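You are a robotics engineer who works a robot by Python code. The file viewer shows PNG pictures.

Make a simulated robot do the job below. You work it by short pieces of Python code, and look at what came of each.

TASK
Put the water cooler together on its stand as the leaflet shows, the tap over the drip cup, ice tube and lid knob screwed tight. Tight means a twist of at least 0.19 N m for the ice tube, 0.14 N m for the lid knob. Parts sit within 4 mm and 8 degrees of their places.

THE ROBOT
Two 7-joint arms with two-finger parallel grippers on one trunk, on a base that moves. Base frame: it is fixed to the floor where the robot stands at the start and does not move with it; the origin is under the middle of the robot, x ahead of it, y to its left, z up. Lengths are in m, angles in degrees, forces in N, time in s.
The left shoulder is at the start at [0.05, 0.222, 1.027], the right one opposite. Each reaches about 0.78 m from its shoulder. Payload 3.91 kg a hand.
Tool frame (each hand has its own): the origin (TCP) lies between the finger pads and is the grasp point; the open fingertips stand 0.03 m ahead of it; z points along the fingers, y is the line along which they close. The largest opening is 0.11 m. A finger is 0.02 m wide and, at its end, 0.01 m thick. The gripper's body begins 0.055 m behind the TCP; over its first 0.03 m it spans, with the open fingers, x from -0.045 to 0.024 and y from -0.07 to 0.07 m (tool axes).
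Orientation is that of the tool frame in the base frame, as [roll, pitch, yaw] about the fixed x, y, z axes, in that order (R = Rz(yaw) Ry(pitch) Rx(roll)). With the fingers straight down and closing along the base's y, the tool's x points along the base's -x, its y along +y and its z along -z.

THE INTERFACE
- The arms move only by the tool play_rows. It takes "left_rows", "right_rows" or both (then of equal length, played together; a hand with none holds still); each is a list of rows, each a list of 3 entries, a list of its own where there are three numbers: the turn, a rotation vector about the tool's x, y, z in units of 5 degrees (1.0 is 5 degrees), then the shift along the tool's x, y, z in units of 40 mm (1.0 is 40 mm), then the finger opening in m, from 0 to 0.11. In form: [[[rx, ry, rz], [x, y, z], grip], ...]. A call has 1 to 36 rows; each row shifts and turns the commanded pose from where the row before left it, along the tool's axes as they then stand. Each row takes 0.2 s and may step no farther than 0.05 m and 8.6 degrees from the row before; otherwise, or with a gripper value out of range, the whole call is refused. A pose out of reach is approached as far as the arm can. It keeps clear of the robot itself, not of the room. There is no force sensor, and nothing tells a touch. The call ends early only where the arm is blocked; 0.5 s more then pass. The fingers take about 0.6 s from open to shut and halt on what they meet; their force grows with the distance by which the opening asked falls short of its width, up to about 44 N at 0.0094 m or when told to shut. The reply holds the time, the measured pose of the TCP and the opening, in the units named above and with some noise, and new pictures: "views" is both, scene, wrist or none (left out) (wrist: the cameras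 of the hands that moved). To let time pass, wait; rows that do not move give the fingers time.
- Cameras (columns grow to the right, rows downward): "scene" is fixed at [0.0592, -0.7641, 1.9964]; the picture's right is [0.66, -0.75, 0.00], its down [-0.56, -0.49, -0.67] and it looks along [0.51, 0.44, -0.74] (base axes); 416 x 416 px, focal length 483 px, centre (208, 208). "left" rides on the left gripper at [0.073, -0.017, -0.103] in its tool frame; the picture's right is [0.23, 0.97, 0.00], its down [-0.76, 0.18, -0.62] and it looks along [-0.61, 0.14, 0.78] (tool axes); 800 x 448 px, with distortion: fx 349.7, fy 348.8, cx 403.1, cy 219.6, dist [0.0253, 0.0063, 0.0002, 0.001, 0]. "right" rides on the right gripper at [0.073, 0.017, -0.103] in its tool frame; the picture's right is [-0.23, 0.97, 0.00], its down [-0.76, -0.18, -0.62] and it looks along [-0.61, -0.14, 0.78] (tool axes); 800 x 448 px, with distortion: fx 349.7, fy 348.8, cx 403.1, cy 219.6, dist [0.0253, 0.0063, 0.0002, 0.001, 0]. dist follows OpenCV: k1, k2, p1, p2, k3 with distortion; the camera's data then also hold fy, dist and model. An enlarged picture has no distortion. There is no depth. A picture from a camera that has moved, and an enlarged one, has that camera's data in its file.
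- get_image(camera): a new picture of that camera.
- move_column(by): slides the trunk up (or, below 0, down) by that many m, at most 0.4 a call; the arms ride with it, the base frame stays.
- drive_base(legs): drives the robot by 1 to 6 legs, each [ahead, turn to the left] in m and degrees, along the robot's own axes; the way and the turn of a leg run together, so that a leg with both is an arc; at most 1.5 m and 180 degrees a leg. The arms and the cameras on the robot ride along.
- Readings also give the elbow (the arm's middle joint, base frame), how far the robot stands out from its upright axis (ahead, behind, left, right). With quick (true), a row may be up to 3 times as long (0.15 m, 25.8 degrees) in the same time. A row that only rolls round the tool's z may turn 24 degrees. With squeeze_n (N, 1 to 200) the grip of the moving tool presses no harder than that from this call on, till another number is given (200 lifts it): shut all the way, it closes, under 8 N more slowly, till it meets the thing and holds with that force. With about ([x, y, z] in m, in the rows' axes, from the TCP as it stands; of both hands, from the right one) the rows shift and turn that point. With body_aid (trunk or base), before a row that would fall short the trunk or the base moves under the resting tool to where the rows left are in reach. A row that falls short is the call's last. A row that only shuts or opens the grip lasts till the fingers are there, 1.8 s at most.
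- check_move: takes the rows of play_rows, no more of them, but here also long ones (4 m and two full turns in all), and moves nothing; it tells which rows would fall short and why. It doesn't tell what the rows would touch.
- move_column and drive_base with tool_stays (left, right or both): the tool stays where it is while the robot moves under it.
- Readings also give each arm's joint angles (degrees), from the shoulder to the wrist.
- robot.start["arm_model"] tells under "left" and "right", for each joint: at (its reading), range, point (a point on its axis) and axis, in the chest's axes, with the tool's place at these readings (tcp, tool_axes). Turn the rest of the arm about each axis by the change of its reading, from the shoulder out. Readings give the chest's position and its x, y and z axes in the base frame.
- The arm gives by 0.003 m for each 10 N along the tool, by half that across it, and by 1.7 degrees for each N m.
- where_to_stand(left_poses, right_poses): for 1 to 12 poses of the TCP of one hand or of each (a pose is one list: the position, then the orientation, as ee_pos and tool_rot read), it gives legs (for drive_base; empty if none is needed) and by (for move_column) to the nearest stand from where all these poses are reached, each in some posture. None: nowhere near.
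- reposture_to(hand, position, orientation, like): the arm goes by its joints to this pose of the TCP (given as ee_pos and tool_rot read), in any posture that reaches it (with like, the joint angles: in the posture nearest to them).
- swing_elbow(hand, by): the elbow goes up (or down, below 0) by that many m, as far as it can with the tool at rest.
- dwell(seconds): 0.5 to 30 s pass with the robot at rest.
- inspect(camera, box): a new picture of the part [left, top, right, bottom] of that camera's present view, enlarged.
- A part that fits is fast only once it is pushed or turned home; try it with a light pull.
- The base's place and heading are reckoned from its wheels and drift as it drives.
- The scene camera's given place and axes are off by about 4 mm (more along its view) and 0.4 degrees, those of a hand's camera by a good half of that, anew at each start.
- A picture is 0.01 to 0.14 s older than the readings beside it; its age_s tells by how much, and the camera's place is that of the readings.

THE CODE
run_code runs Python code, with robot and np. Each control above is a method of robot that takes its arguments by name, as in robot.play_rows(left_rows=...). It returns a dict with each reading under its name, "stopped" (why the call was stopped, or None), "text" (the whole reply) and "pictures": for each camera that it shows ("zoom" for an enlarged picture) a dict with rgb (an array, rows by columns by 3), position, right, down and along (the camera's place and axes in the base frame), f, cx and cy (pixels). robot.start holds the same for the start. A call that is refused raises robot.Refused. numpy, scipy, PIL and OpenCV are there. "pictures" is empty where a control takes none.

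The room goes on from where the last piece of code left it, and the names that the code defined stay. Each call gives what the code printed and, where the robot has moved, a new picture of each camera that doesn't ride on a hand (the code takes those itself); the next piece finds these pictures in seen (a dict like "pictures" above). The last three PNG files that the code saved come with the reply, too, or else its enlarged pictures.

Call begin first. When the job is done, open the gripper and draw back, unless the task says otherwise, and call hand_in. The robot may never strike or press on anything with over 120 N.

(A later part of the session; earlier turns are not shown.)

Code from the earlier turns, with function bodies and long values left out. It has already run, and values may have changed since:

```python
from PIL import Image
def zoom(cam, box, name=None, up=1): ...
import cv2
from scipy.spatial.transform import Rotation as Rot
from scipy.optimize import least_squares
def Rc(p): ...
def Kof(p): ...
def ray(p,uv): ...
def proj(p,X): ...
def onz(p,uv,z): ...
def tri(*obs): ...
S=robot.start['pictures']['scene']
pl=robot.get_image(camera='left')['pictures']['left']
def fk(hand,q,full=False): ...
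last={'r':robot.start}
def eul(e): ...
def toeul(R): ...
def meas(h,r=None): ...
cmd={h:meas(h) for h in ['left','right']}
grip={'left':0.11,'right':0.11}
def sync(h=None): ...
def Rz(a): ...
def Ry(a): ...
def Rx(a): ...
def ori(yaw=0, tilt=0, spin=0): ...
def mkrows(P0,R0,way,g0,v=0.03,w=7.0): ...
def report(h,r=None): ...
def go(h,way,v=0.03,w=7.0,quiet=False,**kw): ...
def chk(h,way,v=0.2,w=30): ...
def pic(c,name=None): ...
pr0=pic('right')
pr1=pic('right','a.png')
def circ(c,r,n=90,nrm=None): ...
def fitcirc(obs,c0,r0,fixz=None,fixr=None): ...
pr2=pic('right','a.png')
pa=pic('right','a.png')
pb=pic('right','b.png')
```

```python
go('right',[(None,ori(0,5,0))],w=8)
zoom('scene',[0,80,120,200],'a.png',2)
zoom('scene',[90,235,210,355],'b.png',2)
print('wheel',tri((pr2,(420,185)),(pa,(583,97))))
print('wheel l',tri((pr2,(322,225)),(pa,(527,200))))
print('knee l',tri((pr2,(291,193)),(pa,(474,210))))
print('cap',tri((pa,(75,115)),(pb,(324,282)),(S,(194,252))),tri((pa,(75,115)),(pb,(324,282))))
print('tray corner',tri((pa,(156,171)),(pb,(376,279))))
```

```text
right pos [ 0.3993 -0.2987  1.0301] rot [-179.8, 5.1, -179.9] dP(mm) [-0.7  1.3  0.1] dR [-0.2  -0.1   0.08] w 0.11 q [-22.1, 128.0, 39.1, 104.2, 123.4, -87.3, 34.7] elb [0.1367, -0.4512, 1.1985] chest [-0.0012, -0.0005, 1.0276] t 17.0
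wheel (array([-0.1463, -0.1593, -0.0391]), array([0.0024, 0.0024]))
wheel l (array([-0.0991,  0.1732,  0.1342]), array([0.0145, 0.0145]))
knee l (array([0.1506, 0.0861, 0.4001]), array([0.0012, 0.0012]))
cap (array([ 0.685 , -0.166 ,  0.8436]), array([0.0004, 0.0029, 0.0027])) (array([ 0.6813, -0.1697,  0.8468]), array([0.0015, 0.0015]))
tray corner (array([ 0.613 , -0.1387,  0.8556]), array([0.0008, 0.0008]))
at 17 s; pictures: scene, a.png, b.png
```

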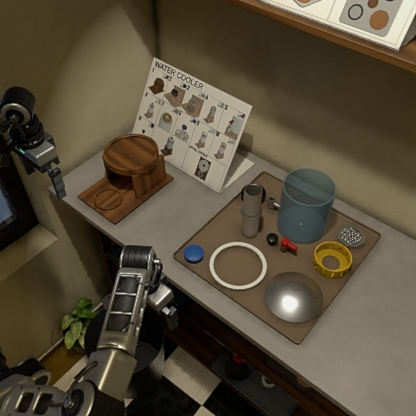

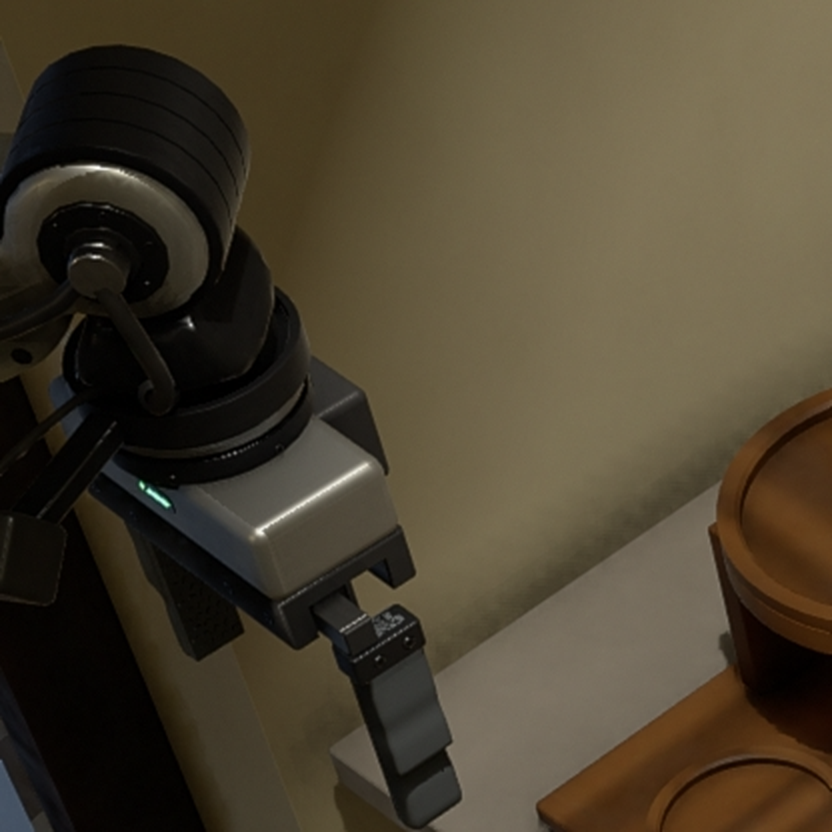

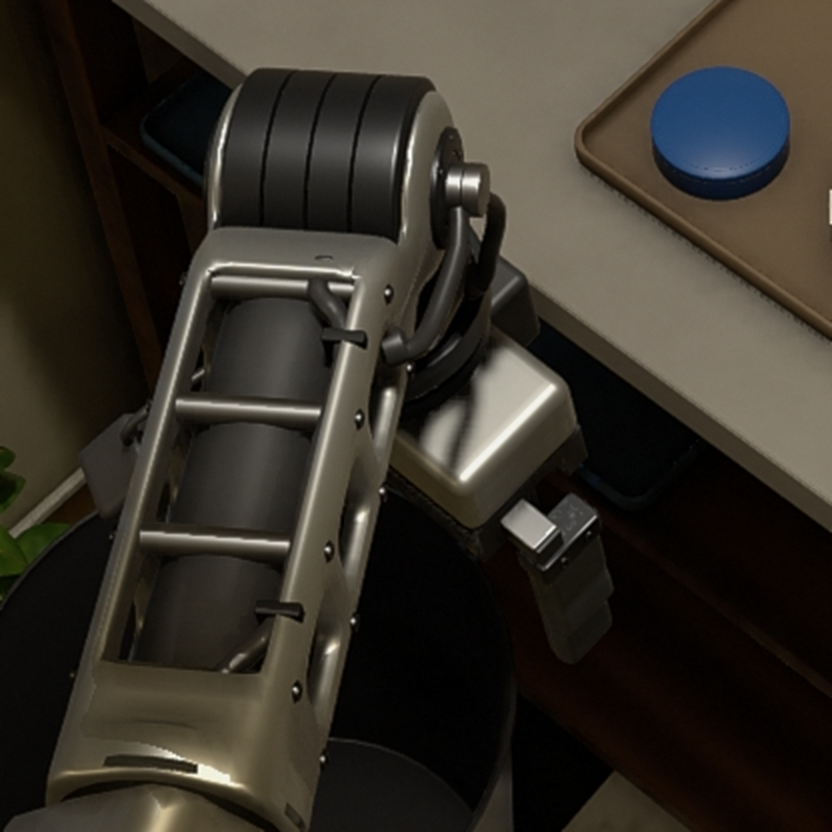

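```python
def base(legs,**kw):
    r=robot.drive_base(legs=legs,**kw); last['r']=r; sync()
    print(r['stopped'],r['robot x, y, heading'],r['chest position'],r['clock'],r['stands out']); return r
def column(by,**kw):
    r=robot.move_column(by=by,**kw); last['r']=r; sync()
    print(r['stopped'],r['chest position'],r['trunk travel left (down, up)'],r['clock']); return r
go('left',[([0.40,0.10,1.12],ori(0,10))])
column(0.13)
r=base([[0,-75],[0.35,0],[0,58]])
print(r['text'])
```

```text
left pos [0.3993 0.1009 1.1195] rot [-179.6, 9.8, -179.9] dP(mm) [-0.7  0.9 -0.5] dR [-0.39  0.2   0.03] w 0.1099 q [151.9, 23.8, -118.8, 90.8, -43.6, 88.1, -126.0] elb [0.1903, 0.3253, 1.27] chest [-0.0012, -0.0006, 1.0271] t 18.5
None [0.0001, -0.0003, 1.1549] [-0.399, 0.083] 20.6
None [0.0967, -0.3317, -14.5] [0.0984, -0.332, 1.1552] 28.8 [0.439, 0.293, 0.396, 0.524]
clock: 28.8
left_ee_pos: [0.5125, -0.3363, 1.2477]
left_tool_rot: [179.9, 10.0, 165.5]
left_gripper_width: 0.1099
left_joint angles: [151.8, 23.6, -118.6, 90.5, -43.9, 88.6, -126.0]
left_elbow: [0.3661, -0.0626, 1.3996]
right_ee_pos: [0.4102, -0.7226, 1.1592]
right_tool_rot: [-179.6, 4.9, 165.4]
right_gripper_width: 0.11
right_joint angles: [-22.7, 127.8, 40.2, 103.8, 123.1, -88.2, 35.0]
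right_elbow: [0.12, -0.8024, 1.3284]
trunk travel left (down, up): [-0.397, 0.086]
robot x, y, heading: [0.0967, -0.3317, -14.5]
stands out: [0.439, 0.293, 0.396, 0.524]
chest position: [0.0984, -0.332, 1.1552]
chest axes: [[0.9676, -0.2525, 0.0001], [0.2525, 0.9676, 0.0001], [-0.0001, -0.0001, 1.0]]
at 29 s; pictures: scene
```

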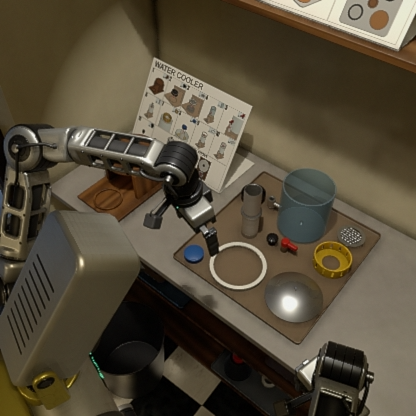

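```python
p1=pic('left','a.png')
go('right',[([0.45,-0.66,1.12],ori(-14.5,0,0)),(None,ori(-14.5,-10,-80)),(None,ori(-14.5,-20,-140))],w=8)
p2=pic('right','b.png')
```

```text
right pos [ 0.4506 -0.658   1.1185] rot [167.0, 14.9, -56.2] dP(mm) [ 0.6  2.  -1.5] dR [-0.15 -0.3   0.02] w 0.11 q [-53.1, 141.6, 61.2, 84.7, 130.9, -104.5, -99.8] elb [0.2437, -0.7788, 1.2957] chest [0.0986, -0.3319, 1.1552] t 33.6
at 34 s; pictures: scene, a.png, b.png
```

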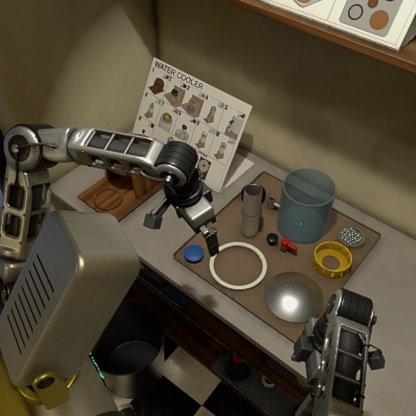

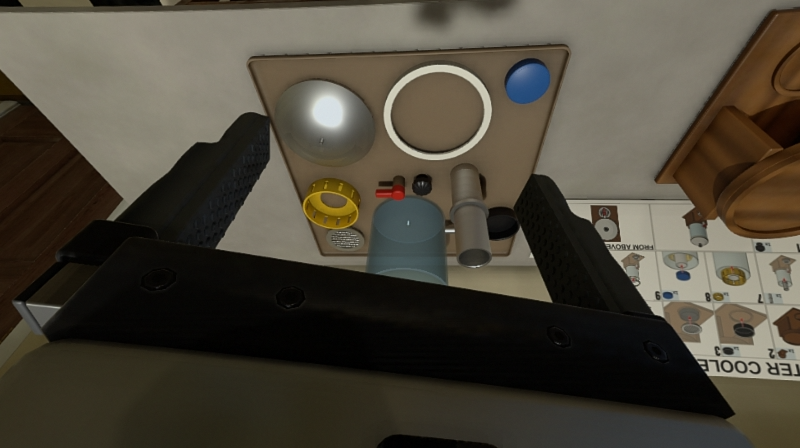

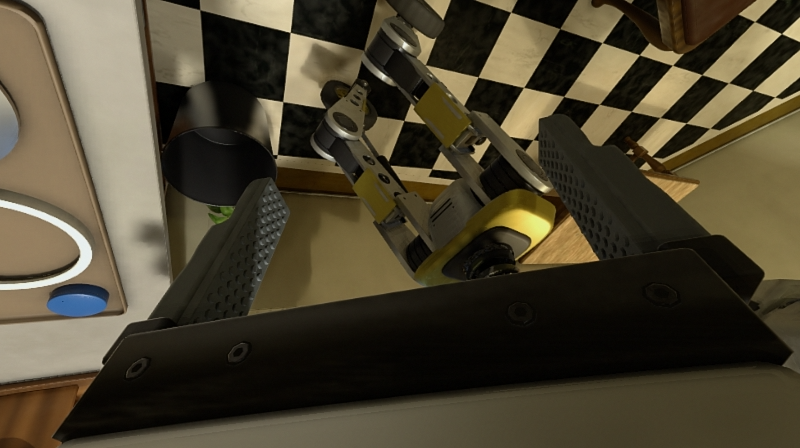

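```python
for n,a,b in [('fl',(569,45),(174,254)),('fr',(248,58),(299,344)),('lid stud',(321,141),(295.5,288)),('tank stud',(408.5,223),(301.6,222))]:
    print(n,tri((p1,a),(S,b)))
go('right',[(None,ori(-14.5,0,-70)),([0.34,-0.72,1.16],ori(-14.5,5,0))],w=8)
r=base([[0.243,0],[0,-15]])
```

```text
fl (array([ 0.587 , -0.175 ,  0.9404]), array([0.0051, 0.0051]))
fr (array([ 0.6307, -0.5662,  0.8604]), array([0.0045, 0.0045]))
lid stud (array([ 0.7357, -0.4783,  0.9035]), array([0.0047, 0.0047]))
tank stud (array([ 0.9728, -0.3491,  0.8607]), array([0.0061, 0.0061]))
right pos [ 0.3387 -0.7213  1.1647] rot [-180.0, 5.0, 165.2] dP(mm) [-1.3 -1.3  4.7] dR [-0.   0.  -0.3] w 0.11 q [-4.2, 119.3, 29.9, 116.3, 124.2, -92.6, 37.5] elb [0.0536, -0.8139, 1.3078] chest [0.099, -0.3315, 1.1539] t 37.9
None [0.3346, -0.3895, -29.8] [0.3315, -0.3914, 1.1551] 40.9 [0.434, 0.293, 0.396, 0.551]
at 41 s; pictures: scene
```

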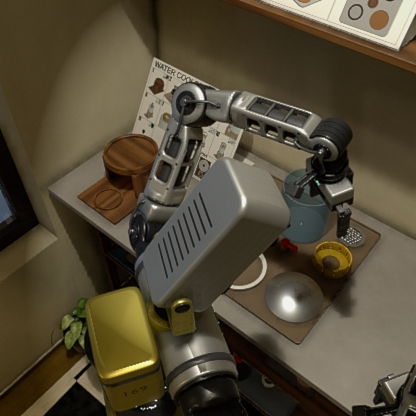

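```python
report('left')
for i in range(4):
    r=robot.get_image(camera='left'); p=r['pictures']['left']; print(p['position'],p['along'],p['right'],[k for k in r.keys()])
for i in range(4):
    r=robot.dwell(seconds=0.5); print(r['left_ee_pos'],r['left_tool_rot'],r['left_joint angles'],r['chest position'],r['robot x, y, heading'])
last['r']=r
chk('left',[([0.72,-0.33,1.15],ori(0,0)),([0.72,-0.33,1.15],ori(60,0)),([0.72,-0.33,1.15],ori(120,0)),([0.72,-0.33,1.15],ori(180,0))])
```

```text
left pos [ 0.7313 -0.503   1.2492] rot [179.9, 9.9, 150.3] dP(mm) [0. 0. 0.] dR [0. 0. 0.] w 0.1099 q [151.8, 23.6, -118.5, 90.3, -44.0, 88.8, -126.1] elb [0.6567, -0.205, 1.3931] chest [0.3315, -0.3914, 1.1551] t 40.9
[ 0.644  -0.4743  1.3363] [ 0.7098 -0.2376 -0.6631] [ 0.2867  0.9573 -0.0362] ['stopped', 'text', 'taken', 'pictures']
[ 0.644  -0.4743  1.3363] [ 0.7098 -0.2376 -0.6631] [ 0.2867  0.9573 -0.0362] ['stopped', 'text', 'taken', 'pictures']
[ 0.644  -0.4743  1.3363] [ 0.7098 -0.2376 -0.6631] [ 0.2867  0.9573 -0.0362] ['stopped', 'text', 'taken', 'pictures']
[ 0.644  -0.4743  1.3363] [ 0.7098 -0.2376 -0.6631] [ 0.2867  0.9573 -0.0362] ['stopped', 'text', 'taken', 'pictures']
[0.7315, -0.5031, 1.2491] [179.9, 9.9, 150.3] [151.8, 23.6, -118.5, 90.3, -44.0, 88.8, -126.1] [0.3318, -0.3914, 1.1551] [0.3346, -0.3895, -29.9]
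[0.7315, -0.5031, 1.2491] [179.9, 9.9, 150.3] [151.8, 23.6, -118.5, 90.3, -44.0, 88.8, -126.0] [0.3318, -0.3914, 1.1551] [0.3346, -0.3895, -29.9]
[0.7315, -0.5031, 1.2491] [179.9, 9.9, 150.3] [151.8, 23.6, -118.5, 90.3, -44.0, 88.8, -126.0] [0.3318, -0.3914, 1.1551] [0.3346, -0.3895, -29.9]
[0.7315, -0.5031, 1.2491] [179.9, 9.9, 150.3] [151.8, 23.6, -118.5, 90.3, -44.0, 88.8, -126.0] [0.3318, -0.3914, 1.1551] [0.3346, -0.3895, -29.9]
every row is in reach
at 43 s; pictures: scene
```

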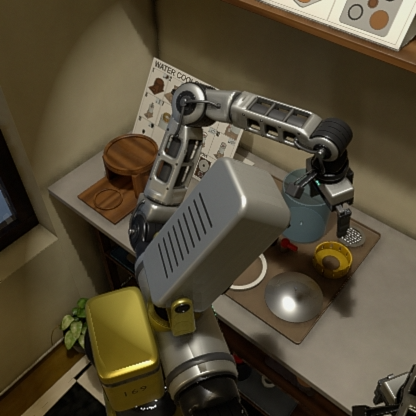

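```python
sync()
V=[]
def view(h='left',name=None):
    r=robot.dwell(seconds=0.5); last['r']=r
    p=pic(h,name); V.append(p); return p
def sheet(ps,name,cols=2,sc=1.0):
    ims=[p['rgb'] if isinstance(p,dict) else p for p in ps]
    H=max(i.shape[0] for i in ims);W=max(i.shape[1] for i in ims)
    rows=(len(ims)+cols-1)//cols
    out=np.zeros((rows*H,cols*W,3),np.uint8)
    for k,i in enumerate(ims): out[(k//cols)*H:(k//cols)*H+i.shape[0],(k%cols)*W:(k%cols)*W+i.shape[1]]=i
    im=Image.fromarray(out)
    if sc!=1: im=im.resize((int(im.width*sc),int(im.height*sc)),Image.LANCZOS)
    im.save(name)
for P,R in [([0.70,-0.42,1.14],ori(0,-5)),([0.72,-0.40,1.14],ori(45,-10)),([0.76,-0.42,1.14],ori(90,-10)),([0.84,-0.38,1.14],ori(140,-15)),([0.84,-0.30,1.14],ori(190,-15)),([0.80,-0.22,1.14],ori(235,-15))]:
    go('left',[(P,R)],w=8); view()
sheet(V,'a.png')
```

```text
left pos [ 0.7004 -0.418   1.1398] rot [-179.8, -5.0, -179.9] dP(mm) [ 0.4  2.  -0.2] dR [-0.2  -0.    0.12] w 0.1099 q [145.6, 42.4, -120.2, 115.2, -45.4, 85.2, -90.4] elb [0.6977, -0.1282, 1.3378] chest [0.3316, -0.3914, 1.1553] t 44.3
left pos [ 0.7196 -0.3992  1.1401] rot [179.8, -9.9, -135.0] dP(mm) [-0.4  0.8  0.1] dR [ 0.21  0.07 -0.03] w 0.1099 q [146.0, 51.2, -121.8, 115.8, -46.9, 84.0, -50.7] elb [0.6991, -0.0914, 1.3134] chest [0.3317, -0.3915, 1.1554] t 46.3
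left pos [ 0.7595 -0.4187  1.1393] rot [179.8, -9.9, -89.9] dP(mm) [-0.5  1.3 -0.7] dR [0.1  0.2  0.07] w 0.1099 q [144.5, 48.9, -122.5, 111.8, -53.6, 79.6, -7.5] elb [0.7067, -0.1048, 1.3187] chest [0.3318, -0.3913, 1.1552] t 48.5
left pos [ 0.8366 -0.38    1.1392] rot [179.9, -14.9, -39.9] dP(mm) [-3.4  0.  -0.8] dR [-0.01  0.14  0.07] w 0.1099 q [142.1, 55.7, -122.4, 107.6, -68.9, 82.1, 35.0] elb [0.7075, -0.0788, 1.2873] chest [0.3318, -0.3914, 1.1549] t 50.8
left pos [ 0.8397 -0.2982  1.1421] rot [179.9, -15.0, 10.0] dP(mm) [-0.3  1.8  2.1] dR [-0.1  -0.02 -0.03] w 0.1099 q [146.7, 64.3, -123.6, 112.7, -77.3, 97.0, 81.2] elb [0.6914, -0.0415, 1.27] chest [0.3328, -0.3922, 1.1554] t 53.1
left pos [ 0.7967 -0.2208  1.1394] rot [-180.0, -15.1, 55.2] dP(mm) [-3.3 -0.8 -0.6] dR [ 0.08 -0.06  0.2 ] w 0.1099 q [150.8, 75.0, -121.9, 118.9, -77.0, 115.8, 123.8] elb [0.6746, -0.0051, 1.2312] chest [0.3323, -0.3913, 1.1542] t 55.2
at 56 s; pictures: scene, a.png
```

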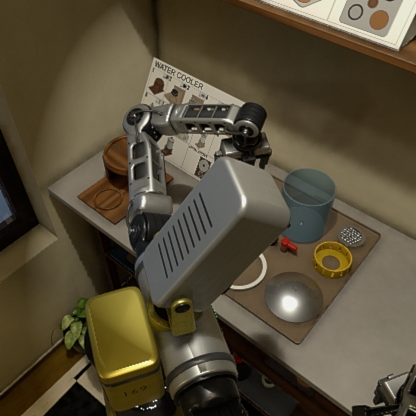

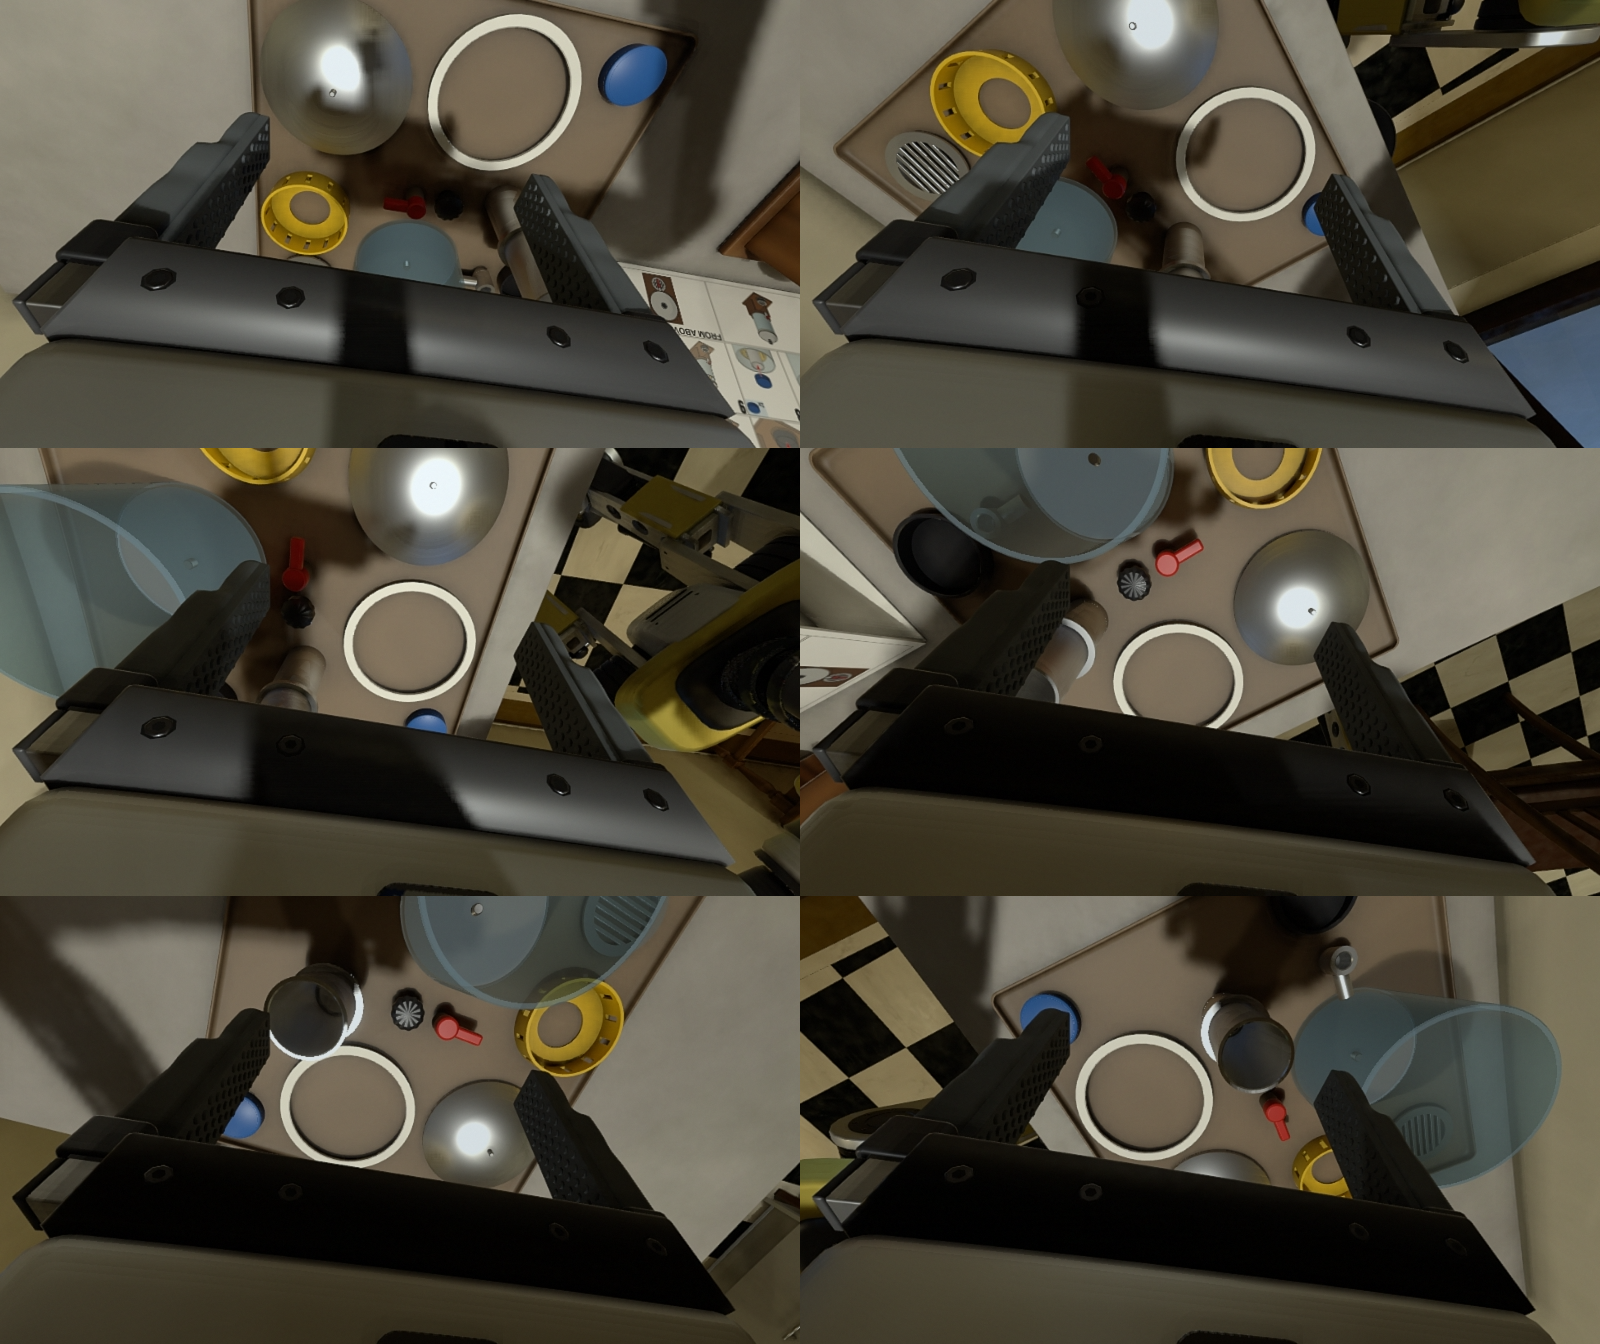

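```python
from scipy.ndimage import map_coordinates, gaussian_filter
HE={'left':np.zeros(6),'right':np.zeros(6)}
def corr(p,dx=None,h='left'):
    dx=HE[h] if dx is None else dx
    R=Rc(p); q=dict(p); q['position']=p['position']+R@dx[:3]
    R2=R@Rot.from_rotvec(dx[3:]).as_matrix(); q['right'],q['down'],q['along']=R2.T
    return q
def edges(p,X,Xout,rng=5,pol=0,thr=6,ch=None):
    # X: 3D model points, Xout: the same points moved outward; returns image points of the strongest edge
    img=p['rgb'].astype(float)
    uv=np.atleast_2d(proj(p,X)); uo=np.atleast_2d(proj(p,Xout))
    tg=np.roll(uv,-1,0)-np.roll(uv,1,0); n=np.c_[tg[:,1],-tg[:,0]]; n/=np.linalg.norm(n,axis=1)[:,None]+1e-9
    n*=np.sign(np.sum(n*(uo-uv),1))[:,None]
    s=np.arange(-rng,rng+.01,0.25); out=[];idx=[]
    chans=[img.mean(2)] if ch is None else [img@np.array(ch,float)]
    g=gaussian_filter(chans[0],0.7); H,W=g.shape
    for i in range(len(uv)):
        pts=uv[i]+s[:,None]*n[i]
        if pts[:,0].min()<1 or pts[:,0].max()>W-2 or pts[:,1].min()<1 or pts[:,1].max()>H-2: continue
        pr=map_coordinates(g,[pts[:,1],pts[:,0]],order=1); d=(pr[4:]-pr[:-4]); ss=s[2:-2]
        e=np.abs(d) if pol==0 else d*pol
        k=np.argmax(e)
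        if e[k]<thr or k==0 or k==len(e)-1: continue
        lo,hi=max(0,k-3),min(len(e),k+4); wv=np.clip(e[lo:hi]-0.6*e[k],0,None)
        out.append(uv[i]+n[i]*np.sum(ss[lo:hi]*wv)/wv.sum()); idx.append(i)
    return np.array(out).reshape(-1,2),np.array(idx,int)
def draw(p,curves,pts=None,box=None,sc=1):
    im=np.ascontiguousarray(p['rgb'].copy())
    if box is None: box=[0,0,im.shape[1],im.shape[0]]
    im=im[box[1]:box[3],box[0]:box[2]]
    if sc!=1: im=cv2.resize(im,None,fx=sc,fy=sc,interpolation=cv2.INTER_CUBIC)
    im=np.ascontiguousarray(im)
    cols=[(0,255,0),(255,0,255),(0,255,255),(255,128,0),(255,255,0),(80,80,255)]
    for k,X in enumerate(curves):
        X=np.atleast_2d(X); ok=((X-p['position'])@p['along'])>0.01
        if not ok.any(): continue
        uv=(np.atleast_2d(proj(p,X[ok]))-box[:2]+0.5)*sc-0.5
        for u in uv:
            if abs(u).max()<5000: cv2.circle(im,(int(round(u[0])),int(round(u[1]))),1 if len(uv)>3 else 3,cols[k%6],-1 if len(uv)>3 else 1)
    if pts is not None:
        for u in pts:
            u=(np.array(u)-box[:2]+0.5)*sc-0.5; cv2.circle(im,(int(round(u[0])),int(round(u[1]))),1,(255,0,0),-1)
    return im
print(tri((V[0],(333,92)),(V[1],(333,26)),(V[2],(433,37)),(V[3],(512,163)),(V[4],(491,256))))
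c,e=fitcirc([(V[0],[(428,105),(500,170),(581,75),(515,14)]),(V[1],[(377,152),(447,221),(515,152),(447,87)]),(V[2],[(344,192),(410,254),(476,192),(410,134)]),(V[5],[(276,200),(343,265),(413,200),(343,138)])],[.72,-.3,.86],.075)
print(c,e)
sheet([draw(p,[circ(c[:3],c[3]),circ(c[:3],c[3]-0.011)]) for p in V],'a.png')
ringc=c
```

```text
(array([ 0.7331, -0.4748,  0.8976]), array([0.0005, 0.0011, 0.0008, 0.0007, 0.0008]))
[ 0.7108 -0.301   0.8702  0.0798] 0.0006757284562593818
at 56 s; pictures: a.png
```

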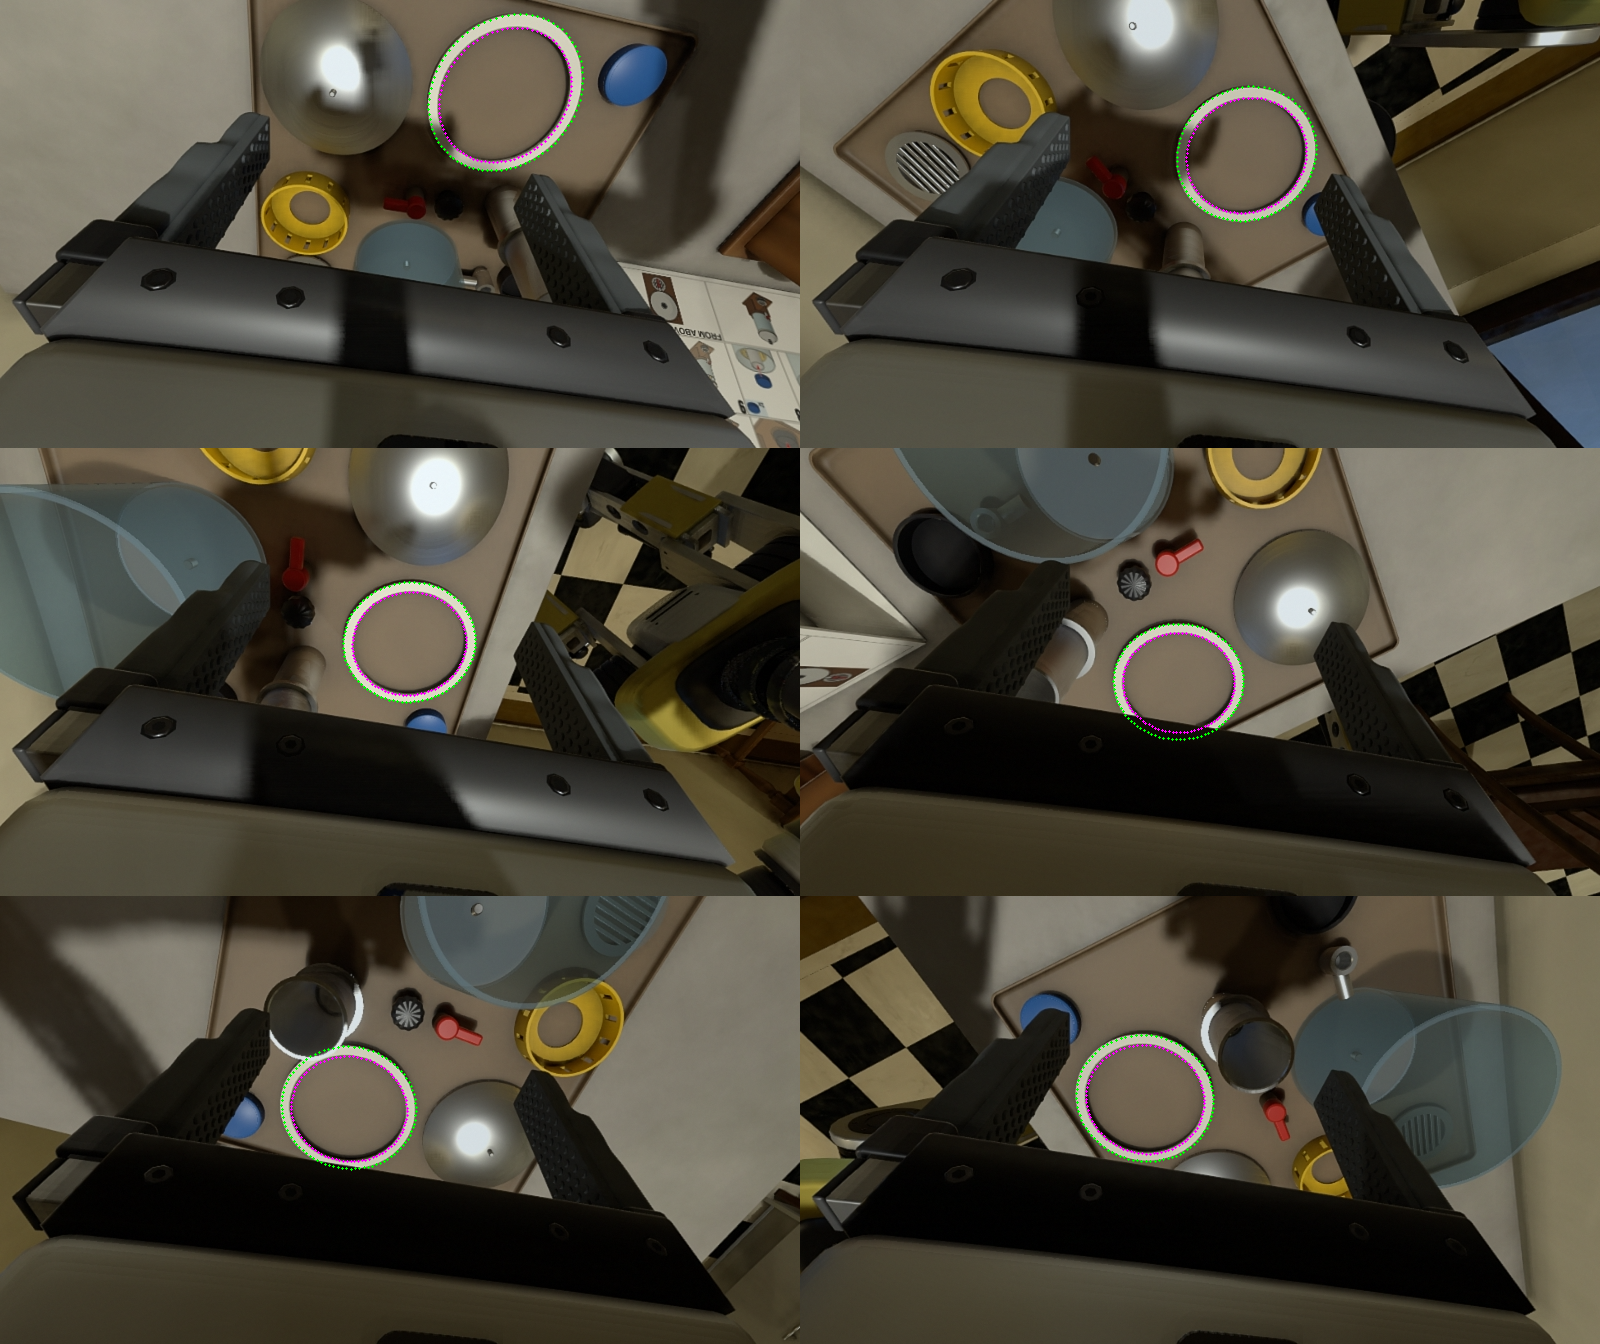

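```python
go('left',[([0.78,-0.35,1.14],ori(170,-5)),([0.72,-0.40,1.12],ori(100,0))],w=8,quiet=True)
for P,R in [([0.71,-0.38,1.0],ori(90,0)),([0.69,-0.36,0.95],ori(40,0)),([0.66,-0.33,0.95],ori(0,0)),([0.66,-0.31,1.0],ori(-35,0))]:
    go('left',[(P,R)],w=8); view(); report('left')
sheet(V[6:],'a.png')
```

```text
left pos [ 0.7072 -0.381   0.9988] rot [-179.7, 0.0, -89.8] dP(mm) [-2.8 -1.  -1.2] dR [ 0.  -0.3  0.2] w 0.1099 q [119.7, 56.3, -114.3, 132.7, -77.8, 80.0, 11.8] elb [0.7439, -0.0987, 1.2354] chest [0.3318, -0.3919, 1.1531] t 61.2
left pos [ 0.7074 -0.3806  0.9988] rot [-179.7, 0.0, -89.8] dP(mm) [-2.6 -0.6 -1.2] dR [ 0.  -0.3  0.2] w 0.1099 q [119.7, 56.4, -114.3, 132.7, -77.8, 80.0, 11.8] elb [0.7413, -0.0991, 1.2358] chest [0.3317, -0.3919, 1.153] t 61.7
left pos [ 0.689  -0.3589  0.9502] rot [-179.7, -0.1, -140.1] dP(mm) [-1.   1.1  0.2] dR [-0.29 -0.12 -0.1 ] w 0.1099 q [111.7, 60.2, -117.2, 138.8, -89.4, 76.5, -34.3] elb [0.7448, -0.0819, 1.2048] chest [0.3321, -0.3919, 1.1548] t 63.4
left pos [ 0.6889 -0.3589  0.9504] rot [-179.8, -0.1, -139.8] dP(mm) [-1.1  1.1  0.4] dR [-0.22 -0.05  0.2 ] w 0.1099 q [111.8, 60.2, -117.2, 138.8, -89.3, 76.5, -34.1] elb [0.7448, -0.0819, 1.2048] chest [0.3321, -0.3919, 1.1548] t 63.9
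left pos [ 0.6696 -0.3422  0.9493] rot [180.0, -0.2, -164.0] dP(mm) [  9.6 -12.2  -0.7] dR [-0.03  0.2  16.  ] w 0.1099 q [112.7, 63.5, -118.6, 143.8, -90.5, 77.1, -56.4] elb [0.7396, -0.0696, 1.2027] chest [0.332, -0.3918, 1.1551] t 64.9
left pos [ 0.6698 -0.3424  0.9492] rot [179.9, -0.3, -163.7] dP(mm) [  9.8 -12.4  -0.8] dR [ 0.06  0.31 16.3 ] w 0.1099 q [112.7, 63.4, -118.6, 143.7, -90.4, 77.2, -56.3] elb [0.7396, -0.0696, 1.2027] chest [0.3321, -0.3919, 1.1551] t 65.4
left pos [ 0.6723 -0.3401  0.9602] rot [-179.9, -0.2, -170.9] dP(mm) [ 12.3 -30.1 -39.8] dR [-0.05  0.22 44.1 ] w 0.1099 q [114.2, 64.9, -117.3, 143.8, -88.1, 78.9, -64.8] elb [0.7346, -0.0628, 1.2069] chest [0.3321, -0.3919, 1.1551] t 66.1
left pos [ 0.6723 -0.3399  0.96  ] rot [180.0, -0.2, -170.8] dP(mm) [ 12.3 -29.9 -40. ] dR [ 0.05  0.2  44.2 ] w 0.1099 q [114.1, 64.9, -117.3, 143.8, -88.1, 78.9, -64.7] elb [0.7346, -0.0628, 1.2069] chest [0.3321, -0.3918, 1.1551] t 66.6
at 67 s; pictures: scene, a.png
```

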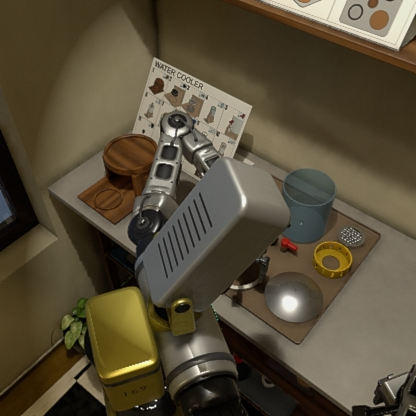

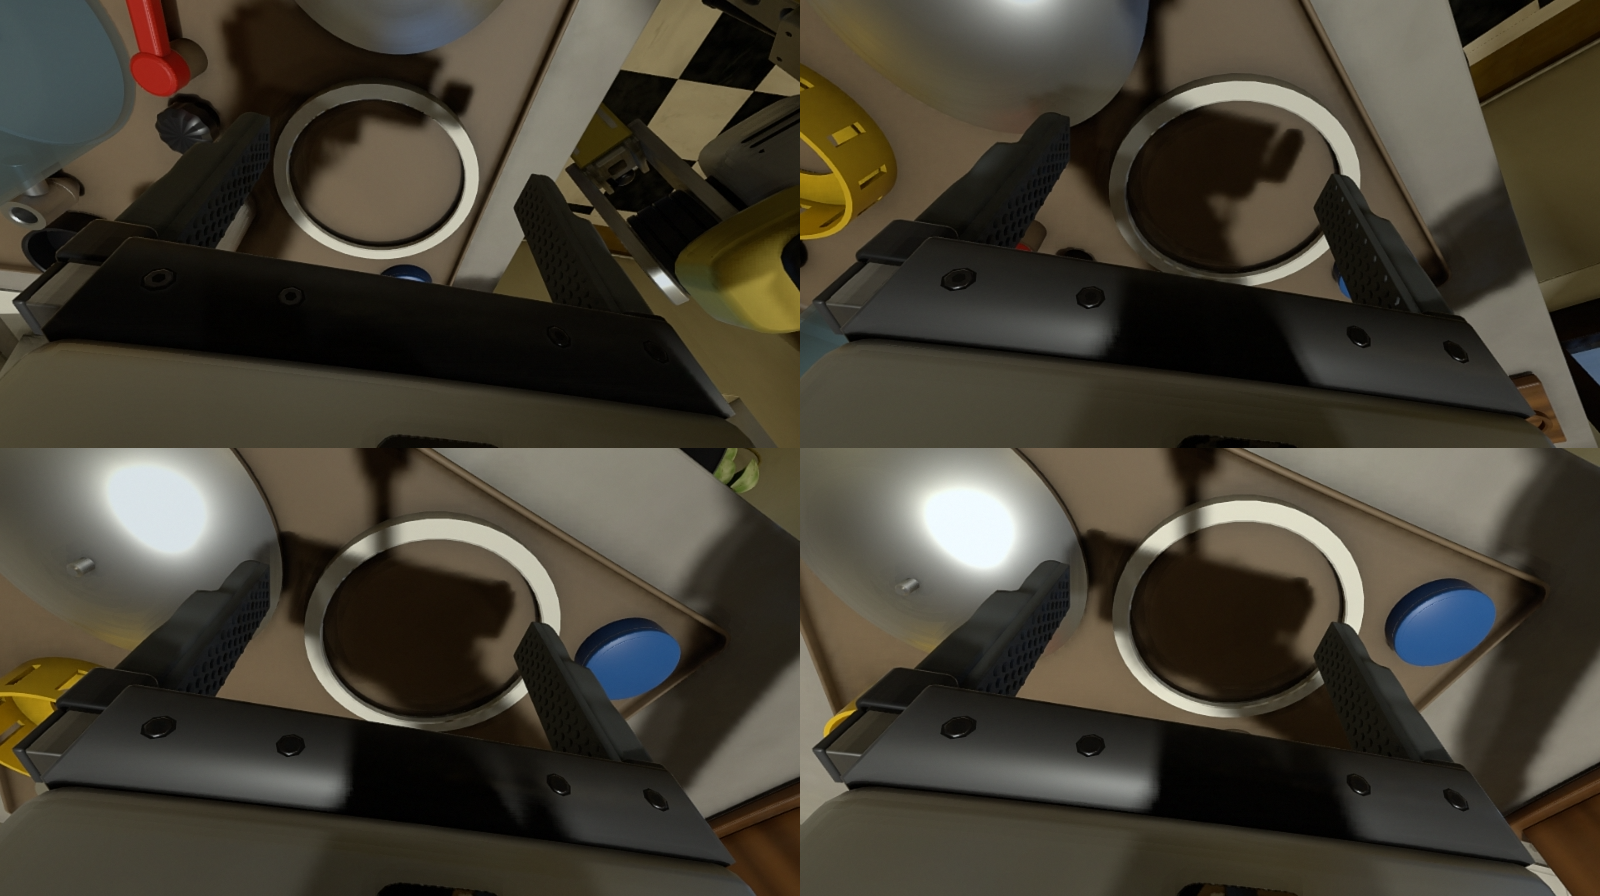

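```python
r=robot.play_rows(left_rows=[[[0,0,0],[0,0,0],0.11]]*2); last['r']=r; print(r['text']); print(list(r.keys()))
sync()
rr=chk('left',[([0.66,-0.31,1.0],ori(-35,0))]); print(rr.keys())
def fit_model(views,circles,x0,he=False,iters=(5,3,2),h='left',mask=None,verbose=True,thr=6):
    # circles(x)-> list of (center, r, pol, channel); x0 params
    x=np.array(x0,float); dx=HE[h].copy()
    for rng in iters:
        obs=[]
        for vi,p in enumerate(views):
            q=corr(p,dx) if not p.get('fixed') else p
            for k,cc in enumerate(circles(x)):
                c,r,pol=cc[:3]; ch=cc[3] if len(cc)>3 else None
                uv,idx=edges(q,circ(c,r,120),circ(c,r+1e-3,120),rng,pol,thr,ch)
                if len(uv) and len(cc)>4 and cc[4] is not None:
                    d=circ(c,1,120)[idx]-np.array(c); toc=(q['position']-np.array(c))*[1,1,0]; toc/=np.linalg.norm(toc)
                    ok=cc[4](d@toc); uv=uv[ok]
                if len(uv) and not p.get('fixed') and 'dist' in p:
                    ok=GM[h][np.round(uv[:,1]).astype(int),np.round(uv[:,0]).astype(int)]==0; uv=uv[ok]
                if len(uv)>1: obs.append((vi,k,uv))
        def f(z):
            xx=z[:len(x)]; d=z[len(x):] if he else dx; cs=circles(xx); out=[]
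            qs=[corr(p,d) if not p.get('fixed') else p for p in views]
            for vi,k,uv in obs:
                q=qs[vi]; c,r=cs[k][:2]; X=np.atleast_2d(onz(q,uv,c[2]))
                dd=np.hypot(X[:,0]-c[0],X[:,1]-c[1])
                Y=np.array(c)+(X-np.array(c))*(r/dd)[:,None]
                out.append(np.sign(dd-r)*np.linalg.norm(np.cross(Y-q['position'],np.atleast_2d(ray(q,uv))),axis=1)*1000)
            if he: out.append(np.r_[d[:3]/0.002,d[3:]/0.004])
            out.append((xx-np.array(x0))*5)
            return np.concatenate(out)
        s=least_squares(f,np.r_[x,dx] if he else x,loss='cauchy',f_scale=0.5,x_scale=1e-3)
        x=s.x[:len(x)]
        if he: dx=s.x[len(x):]
    if verbose: print('x',x,'he',dx[:3]*1000,np.degrees(dx[3:]),'med res',np.median(np.abs(s.fun)),len(s.fun))
    return x,dx,obs
GM={}
m=np.zeros((448,800),np.uint8)
cv2.fillPoly(m,[np.array([(0,280),(55,240),(90,215),(115,215),(190,137),(220,135),(245,105),(274,112),(274,162),(222,243),(545,292),(510,208),(527,170),(552,170),(600,220),(645,310),(672,312),(745,415),(800,430),(800,448),(0,448)])],1)
GM['left']=m
x,dx,obs=fit_model(V,lambda x:[(x[:3],x[3],-1),(x[:3],x[4],1)],[*ringc,ringc[3]-0.011],he=True)
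```

```text
clock: 67.0
left_ee_pos: [0.6723, -0.3399, 0.96]
left_tool_rot: [180.0, -0.2, -170.8]
left_gripper_width: 0.1099
left_joint angles: [114.1, 64.9, -117.3, 143.8, -88.1, 78.9, -64.7]
left_elbow: [0.7346, -0.0628, 1.2069]
right_ee_pos: [0.462, -0.8297, 1.1627]
right_tool_rot: [-179.9, 5.1, 150.2]
right_gripper_width: 0.11
right_joint angles: [-4.2, 119.3, 29.9, 116.3, 124.1, -92.7, 37.3]
right_elbow: [0.165, -0.846, 1.3067]
left joints allow a turn about the tool's z of: [100.0, -230.0]
trunk travel left (down, up): [-0.396, 0.086]
robot x, y, heading: [0.3346, -0.3895, -29.9]
stands out: [0.37, 0.293, 0.547, 0.551]
chest position: [0.3321, -0.3919, 1.1551]
chest axes: [[0.8681, -0.4964, 0.0], [0.4964, 0.8681, 0.0], [0.0, 0.0, 1.0]]
['stopped', 'text', 'clock', 'left_ee_pos', 'left_tool_rot', 'left_gripper_width', 'left_joint angles', 'left_elbow', 'right_ee_pos', 'right_tool_rot', 'right_gripper_width', 'right_joint angles', 'right_elbow', "left joints allow a turn about the tool's z of", 'trunk travel left (down, up)', 'robot x, y, heading', 'stands out', 'chest position', 'chest axes', 'pictures']
left hand would fall short: row 1, 2 (row 1: joint 4 at its end (1 is at the shoulder); short by 0.022 m and 19.0 degrees; the last pose is in reach with the trunk moved by -0.1 m; with body_aid the robot looks for a place from which the rows are in reach)
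dict_keys(['stopped', 'text', 'left hand would fall short', 'pictures'])
x [ 0.71   -0.3003  0.8731  0.0804  0.0696] he [ 2.0572  3.8515 -6.3773] [ 0.1612 -0.1466  0.1138] med res 0.3217030838317782 1957
at 67 s; pictures: scene
```

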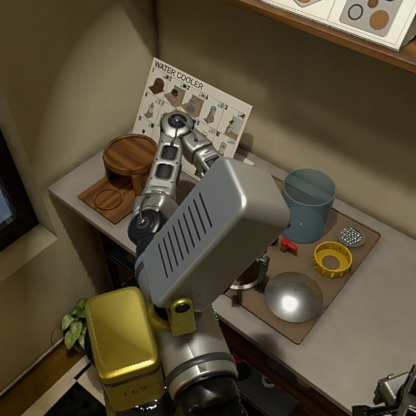

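```python
def go(h,way,v=0.03,w=7.0,quiet=False,check=True,**kw):
    rows,P,R,g=mkrows(*cmd[h],way,grip[h],v,w)
    if check:
        rws,_,_,_=mkrows(*cmd[h],way,grip[h],0.1,20)
        if len(rws)<=36:
            c=robot.check_move(**{h+'_rows':rws})
            if 'every row is in reach' not in c['text']:
                raise RuntimeError('check: '+c['text'])
    for i in range(0,len(rows),36):
        r=robot.play_rows(**{h+'_rows':rows[i:i+36]},**kw); last['r']=r
        if r['stopped'] or 'short' in r['text']:
            print('STOPPED',r['stopped']); print(r['text']); sync(h); grip[h]=g; raise RuntimeError('stopped')
    cmd[h]=(P,R);grip[h]=g
    if not quiet: report(h)
    return r
go('left',[([0.70,-0.37,0.98],ori(10,0)),([0.74,-0.42,1.10],ori(0,0))])
for P,R in [([0.74,-0.42,1.10],ori(0,-30)),([0.74,-0.40,1.10],Ry(25)@ori(80,0)),([0.76,-0.40,1.10],Ry(-25)@ori(100,-10))]:
    try:
        go('left',[(P,R)],w=8); view()
    except RuntimeError as e: print(e)
sheet(V[10:],'a.png')
```

```text
left pos [ 0.7396 -0.4206  1.099 ] rot [-179.9, -0.1, 180.0] dP(mm) [-0.4 -0.6 -1. ] dR [-0.1  0.1  0. ] w 0.1099 q [124.5, 48.1, -103.7, 115.3, -64.3, 91.7, -85.5] elb [0.7464, -0.1302, 1.2734] chest [0.3321, -0.3917, 1.155] t 69.0
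left pos [ 0.7397 -0.4215  1.0988] rot [179.9, -29.9, 180.0] dP(mm) [-0.3 -1.5 -1.2] dR [ 0.09 -0.1  -0.05] w 0.1099 q [115.1, 47.3, -103.1, 97.8, -43.0, 98.6, -98.2] elb [0.7589, -0.1426, 1.2411] chest [0.3331, -0.3911, 1.1535] t 70.2
left pos [ 0.7406 -0.4008  1.0977] rot [155.1, -4.0, -99.3] dP(mm) [ 0.6 -0.8 -2.3] dR [ 0.24  0.2  -0.24] w 0.1099 q [129.8, 47.9, -120.1, 102.8, -40.5, 92.2, -23.6] elb [0.7357, -0.1225, 1.2817] chest [0.3329, -0.3912, 1.1535] t 73.2
left pos [ 0.7619 -0.4013  1.0967] rot [-154.5, -13.2, -85.3] dP(mm) [ 1.9 -1.3 -3.3] dR [ 0.09 -0.17 -0.07] w 0.1099 q [144.2, 53.3, -122.5, 134.5, -87.7, 75.8, 22.9] elb [0.7066, -0.087, 1.3027] chest [0.332, -0.393, 1.1555] t 75.6
at 76 s; pictures: scene, a.png
```

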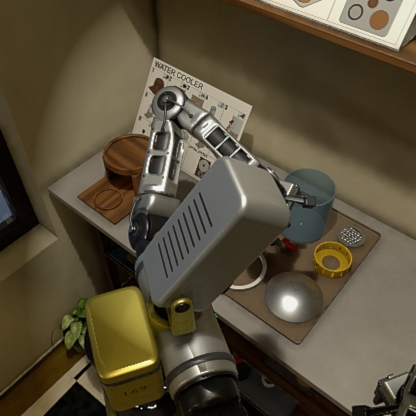

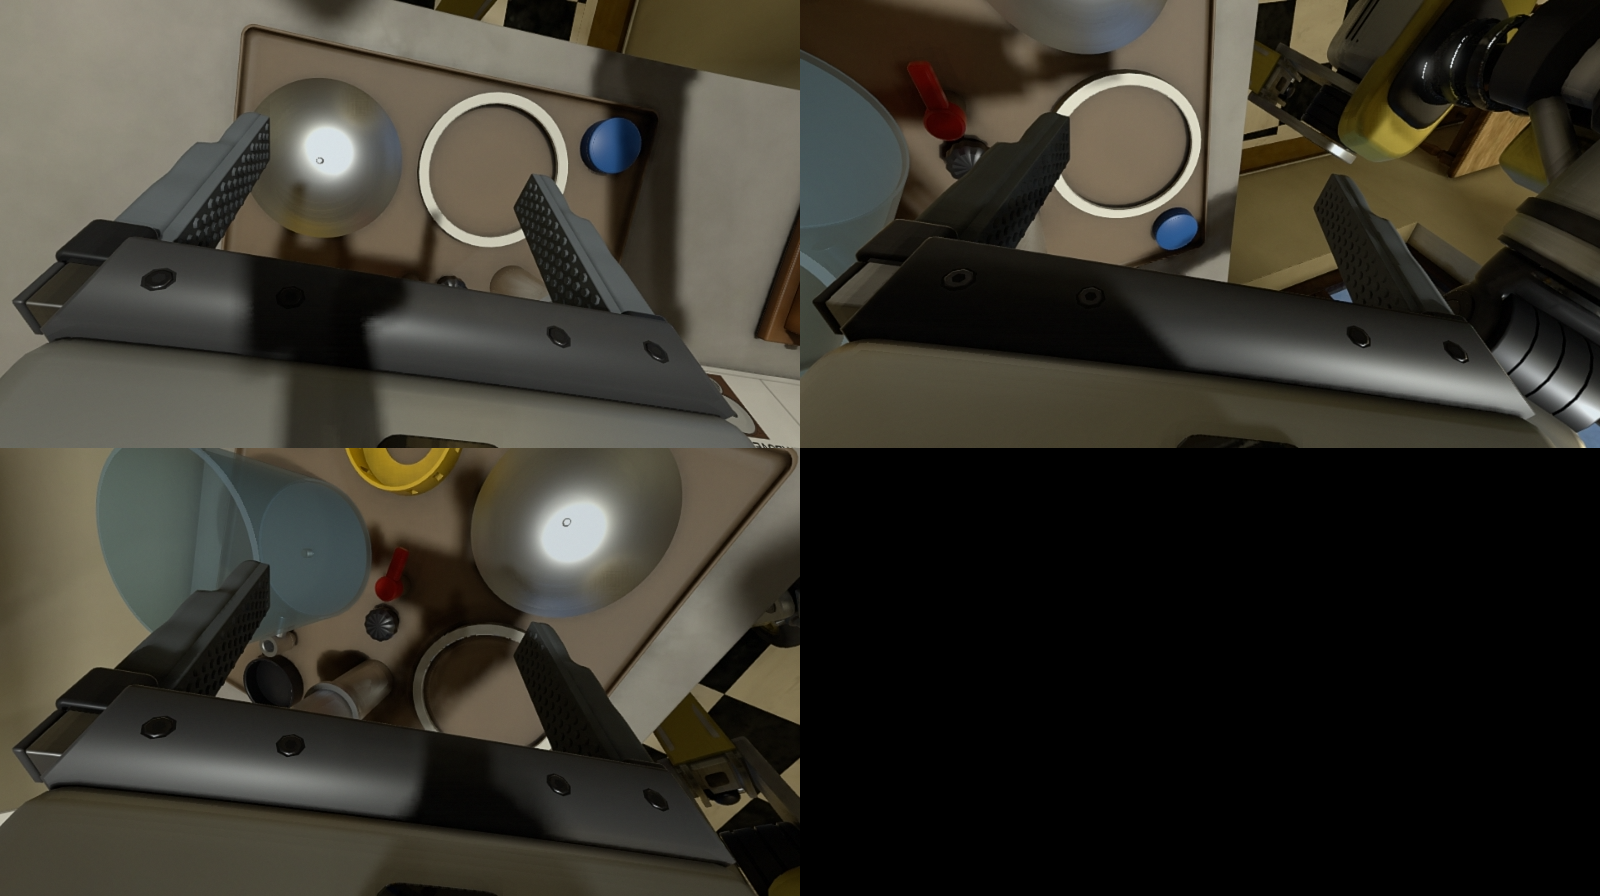

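```python
x,dx,obs=fit_model(V,lambda x:[(x[:3],x[3],-1),(x[:3],x[4],1)],x,he=True)
go('left',[([0.76,-0.55,1.12],ori(0,0)),([0.74,-0.62,1.10],ori(-70,0))],w=8)
F=[]
for g in [0.11,0.07,0.03,0.002]:
    go('left',[(None,None,g)],quiet=True); r=robot.dwell(seconds=0.5); last['r']=r
    z=zoom('left',[240,80,580,270]); z['w']=r['left_gripper_width']; z['P'],z['R']=meas('left'); F.append(z); print(z['w'],z['f'],z['cx'],z['cy'])
def tooldraw(z,dx):
    q=corr(z,dx); w=z['w']/2
    pts=[[sx*0.01,sy*w,zz] for sx in(-1,1) for sy in (-1,1) for zz in (0.03,)]
    return q,z['P']+np.array(pts)@z['R'].T
ims=[]
for z in F:
    q,X=tooldraw(z,np.zeros(6)); im=draw(q,[X[:2],X[2:]]); q2,X=tooldraw(z,dx); q2['rgb']=im; ims.append(draw(q2,[[[0,0,9]],[[0,0,9]],X[:2],X[2:]]))
sheet(ims,'a.png')
```

```text
x [ 0.7102 -0.3002  0.8677  0.0807  0.0699] he [ 1.9707 -0.275  -3.0508] [-0.0701 -0.1293  0.0525] med res 0.331737710746683 2438
left pos [ 0.7388 -0.6212  1.0985] rot [179.9, -0.2, 109.8] dP(mm) [-1.2 -1.2 -1.5] dR [ 0.22 -0.03 -0.2 ] w 0.1099 q [112.1, 9.5, -96.4, 74.2, -68.4, 93.8, -156.2] elb [0.7404, -0.3373, 1.2638] chest [0.3323, -0.3901, 1.1537] t 80.9
0.1099 824.8 384.5 328.8
0.0703 824.8 384.5 328.8
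0.0297 824.8 384.5 328.8
0.0001 824.8 384.5 328.8
at 85 s; pictures: scene, a.png
```

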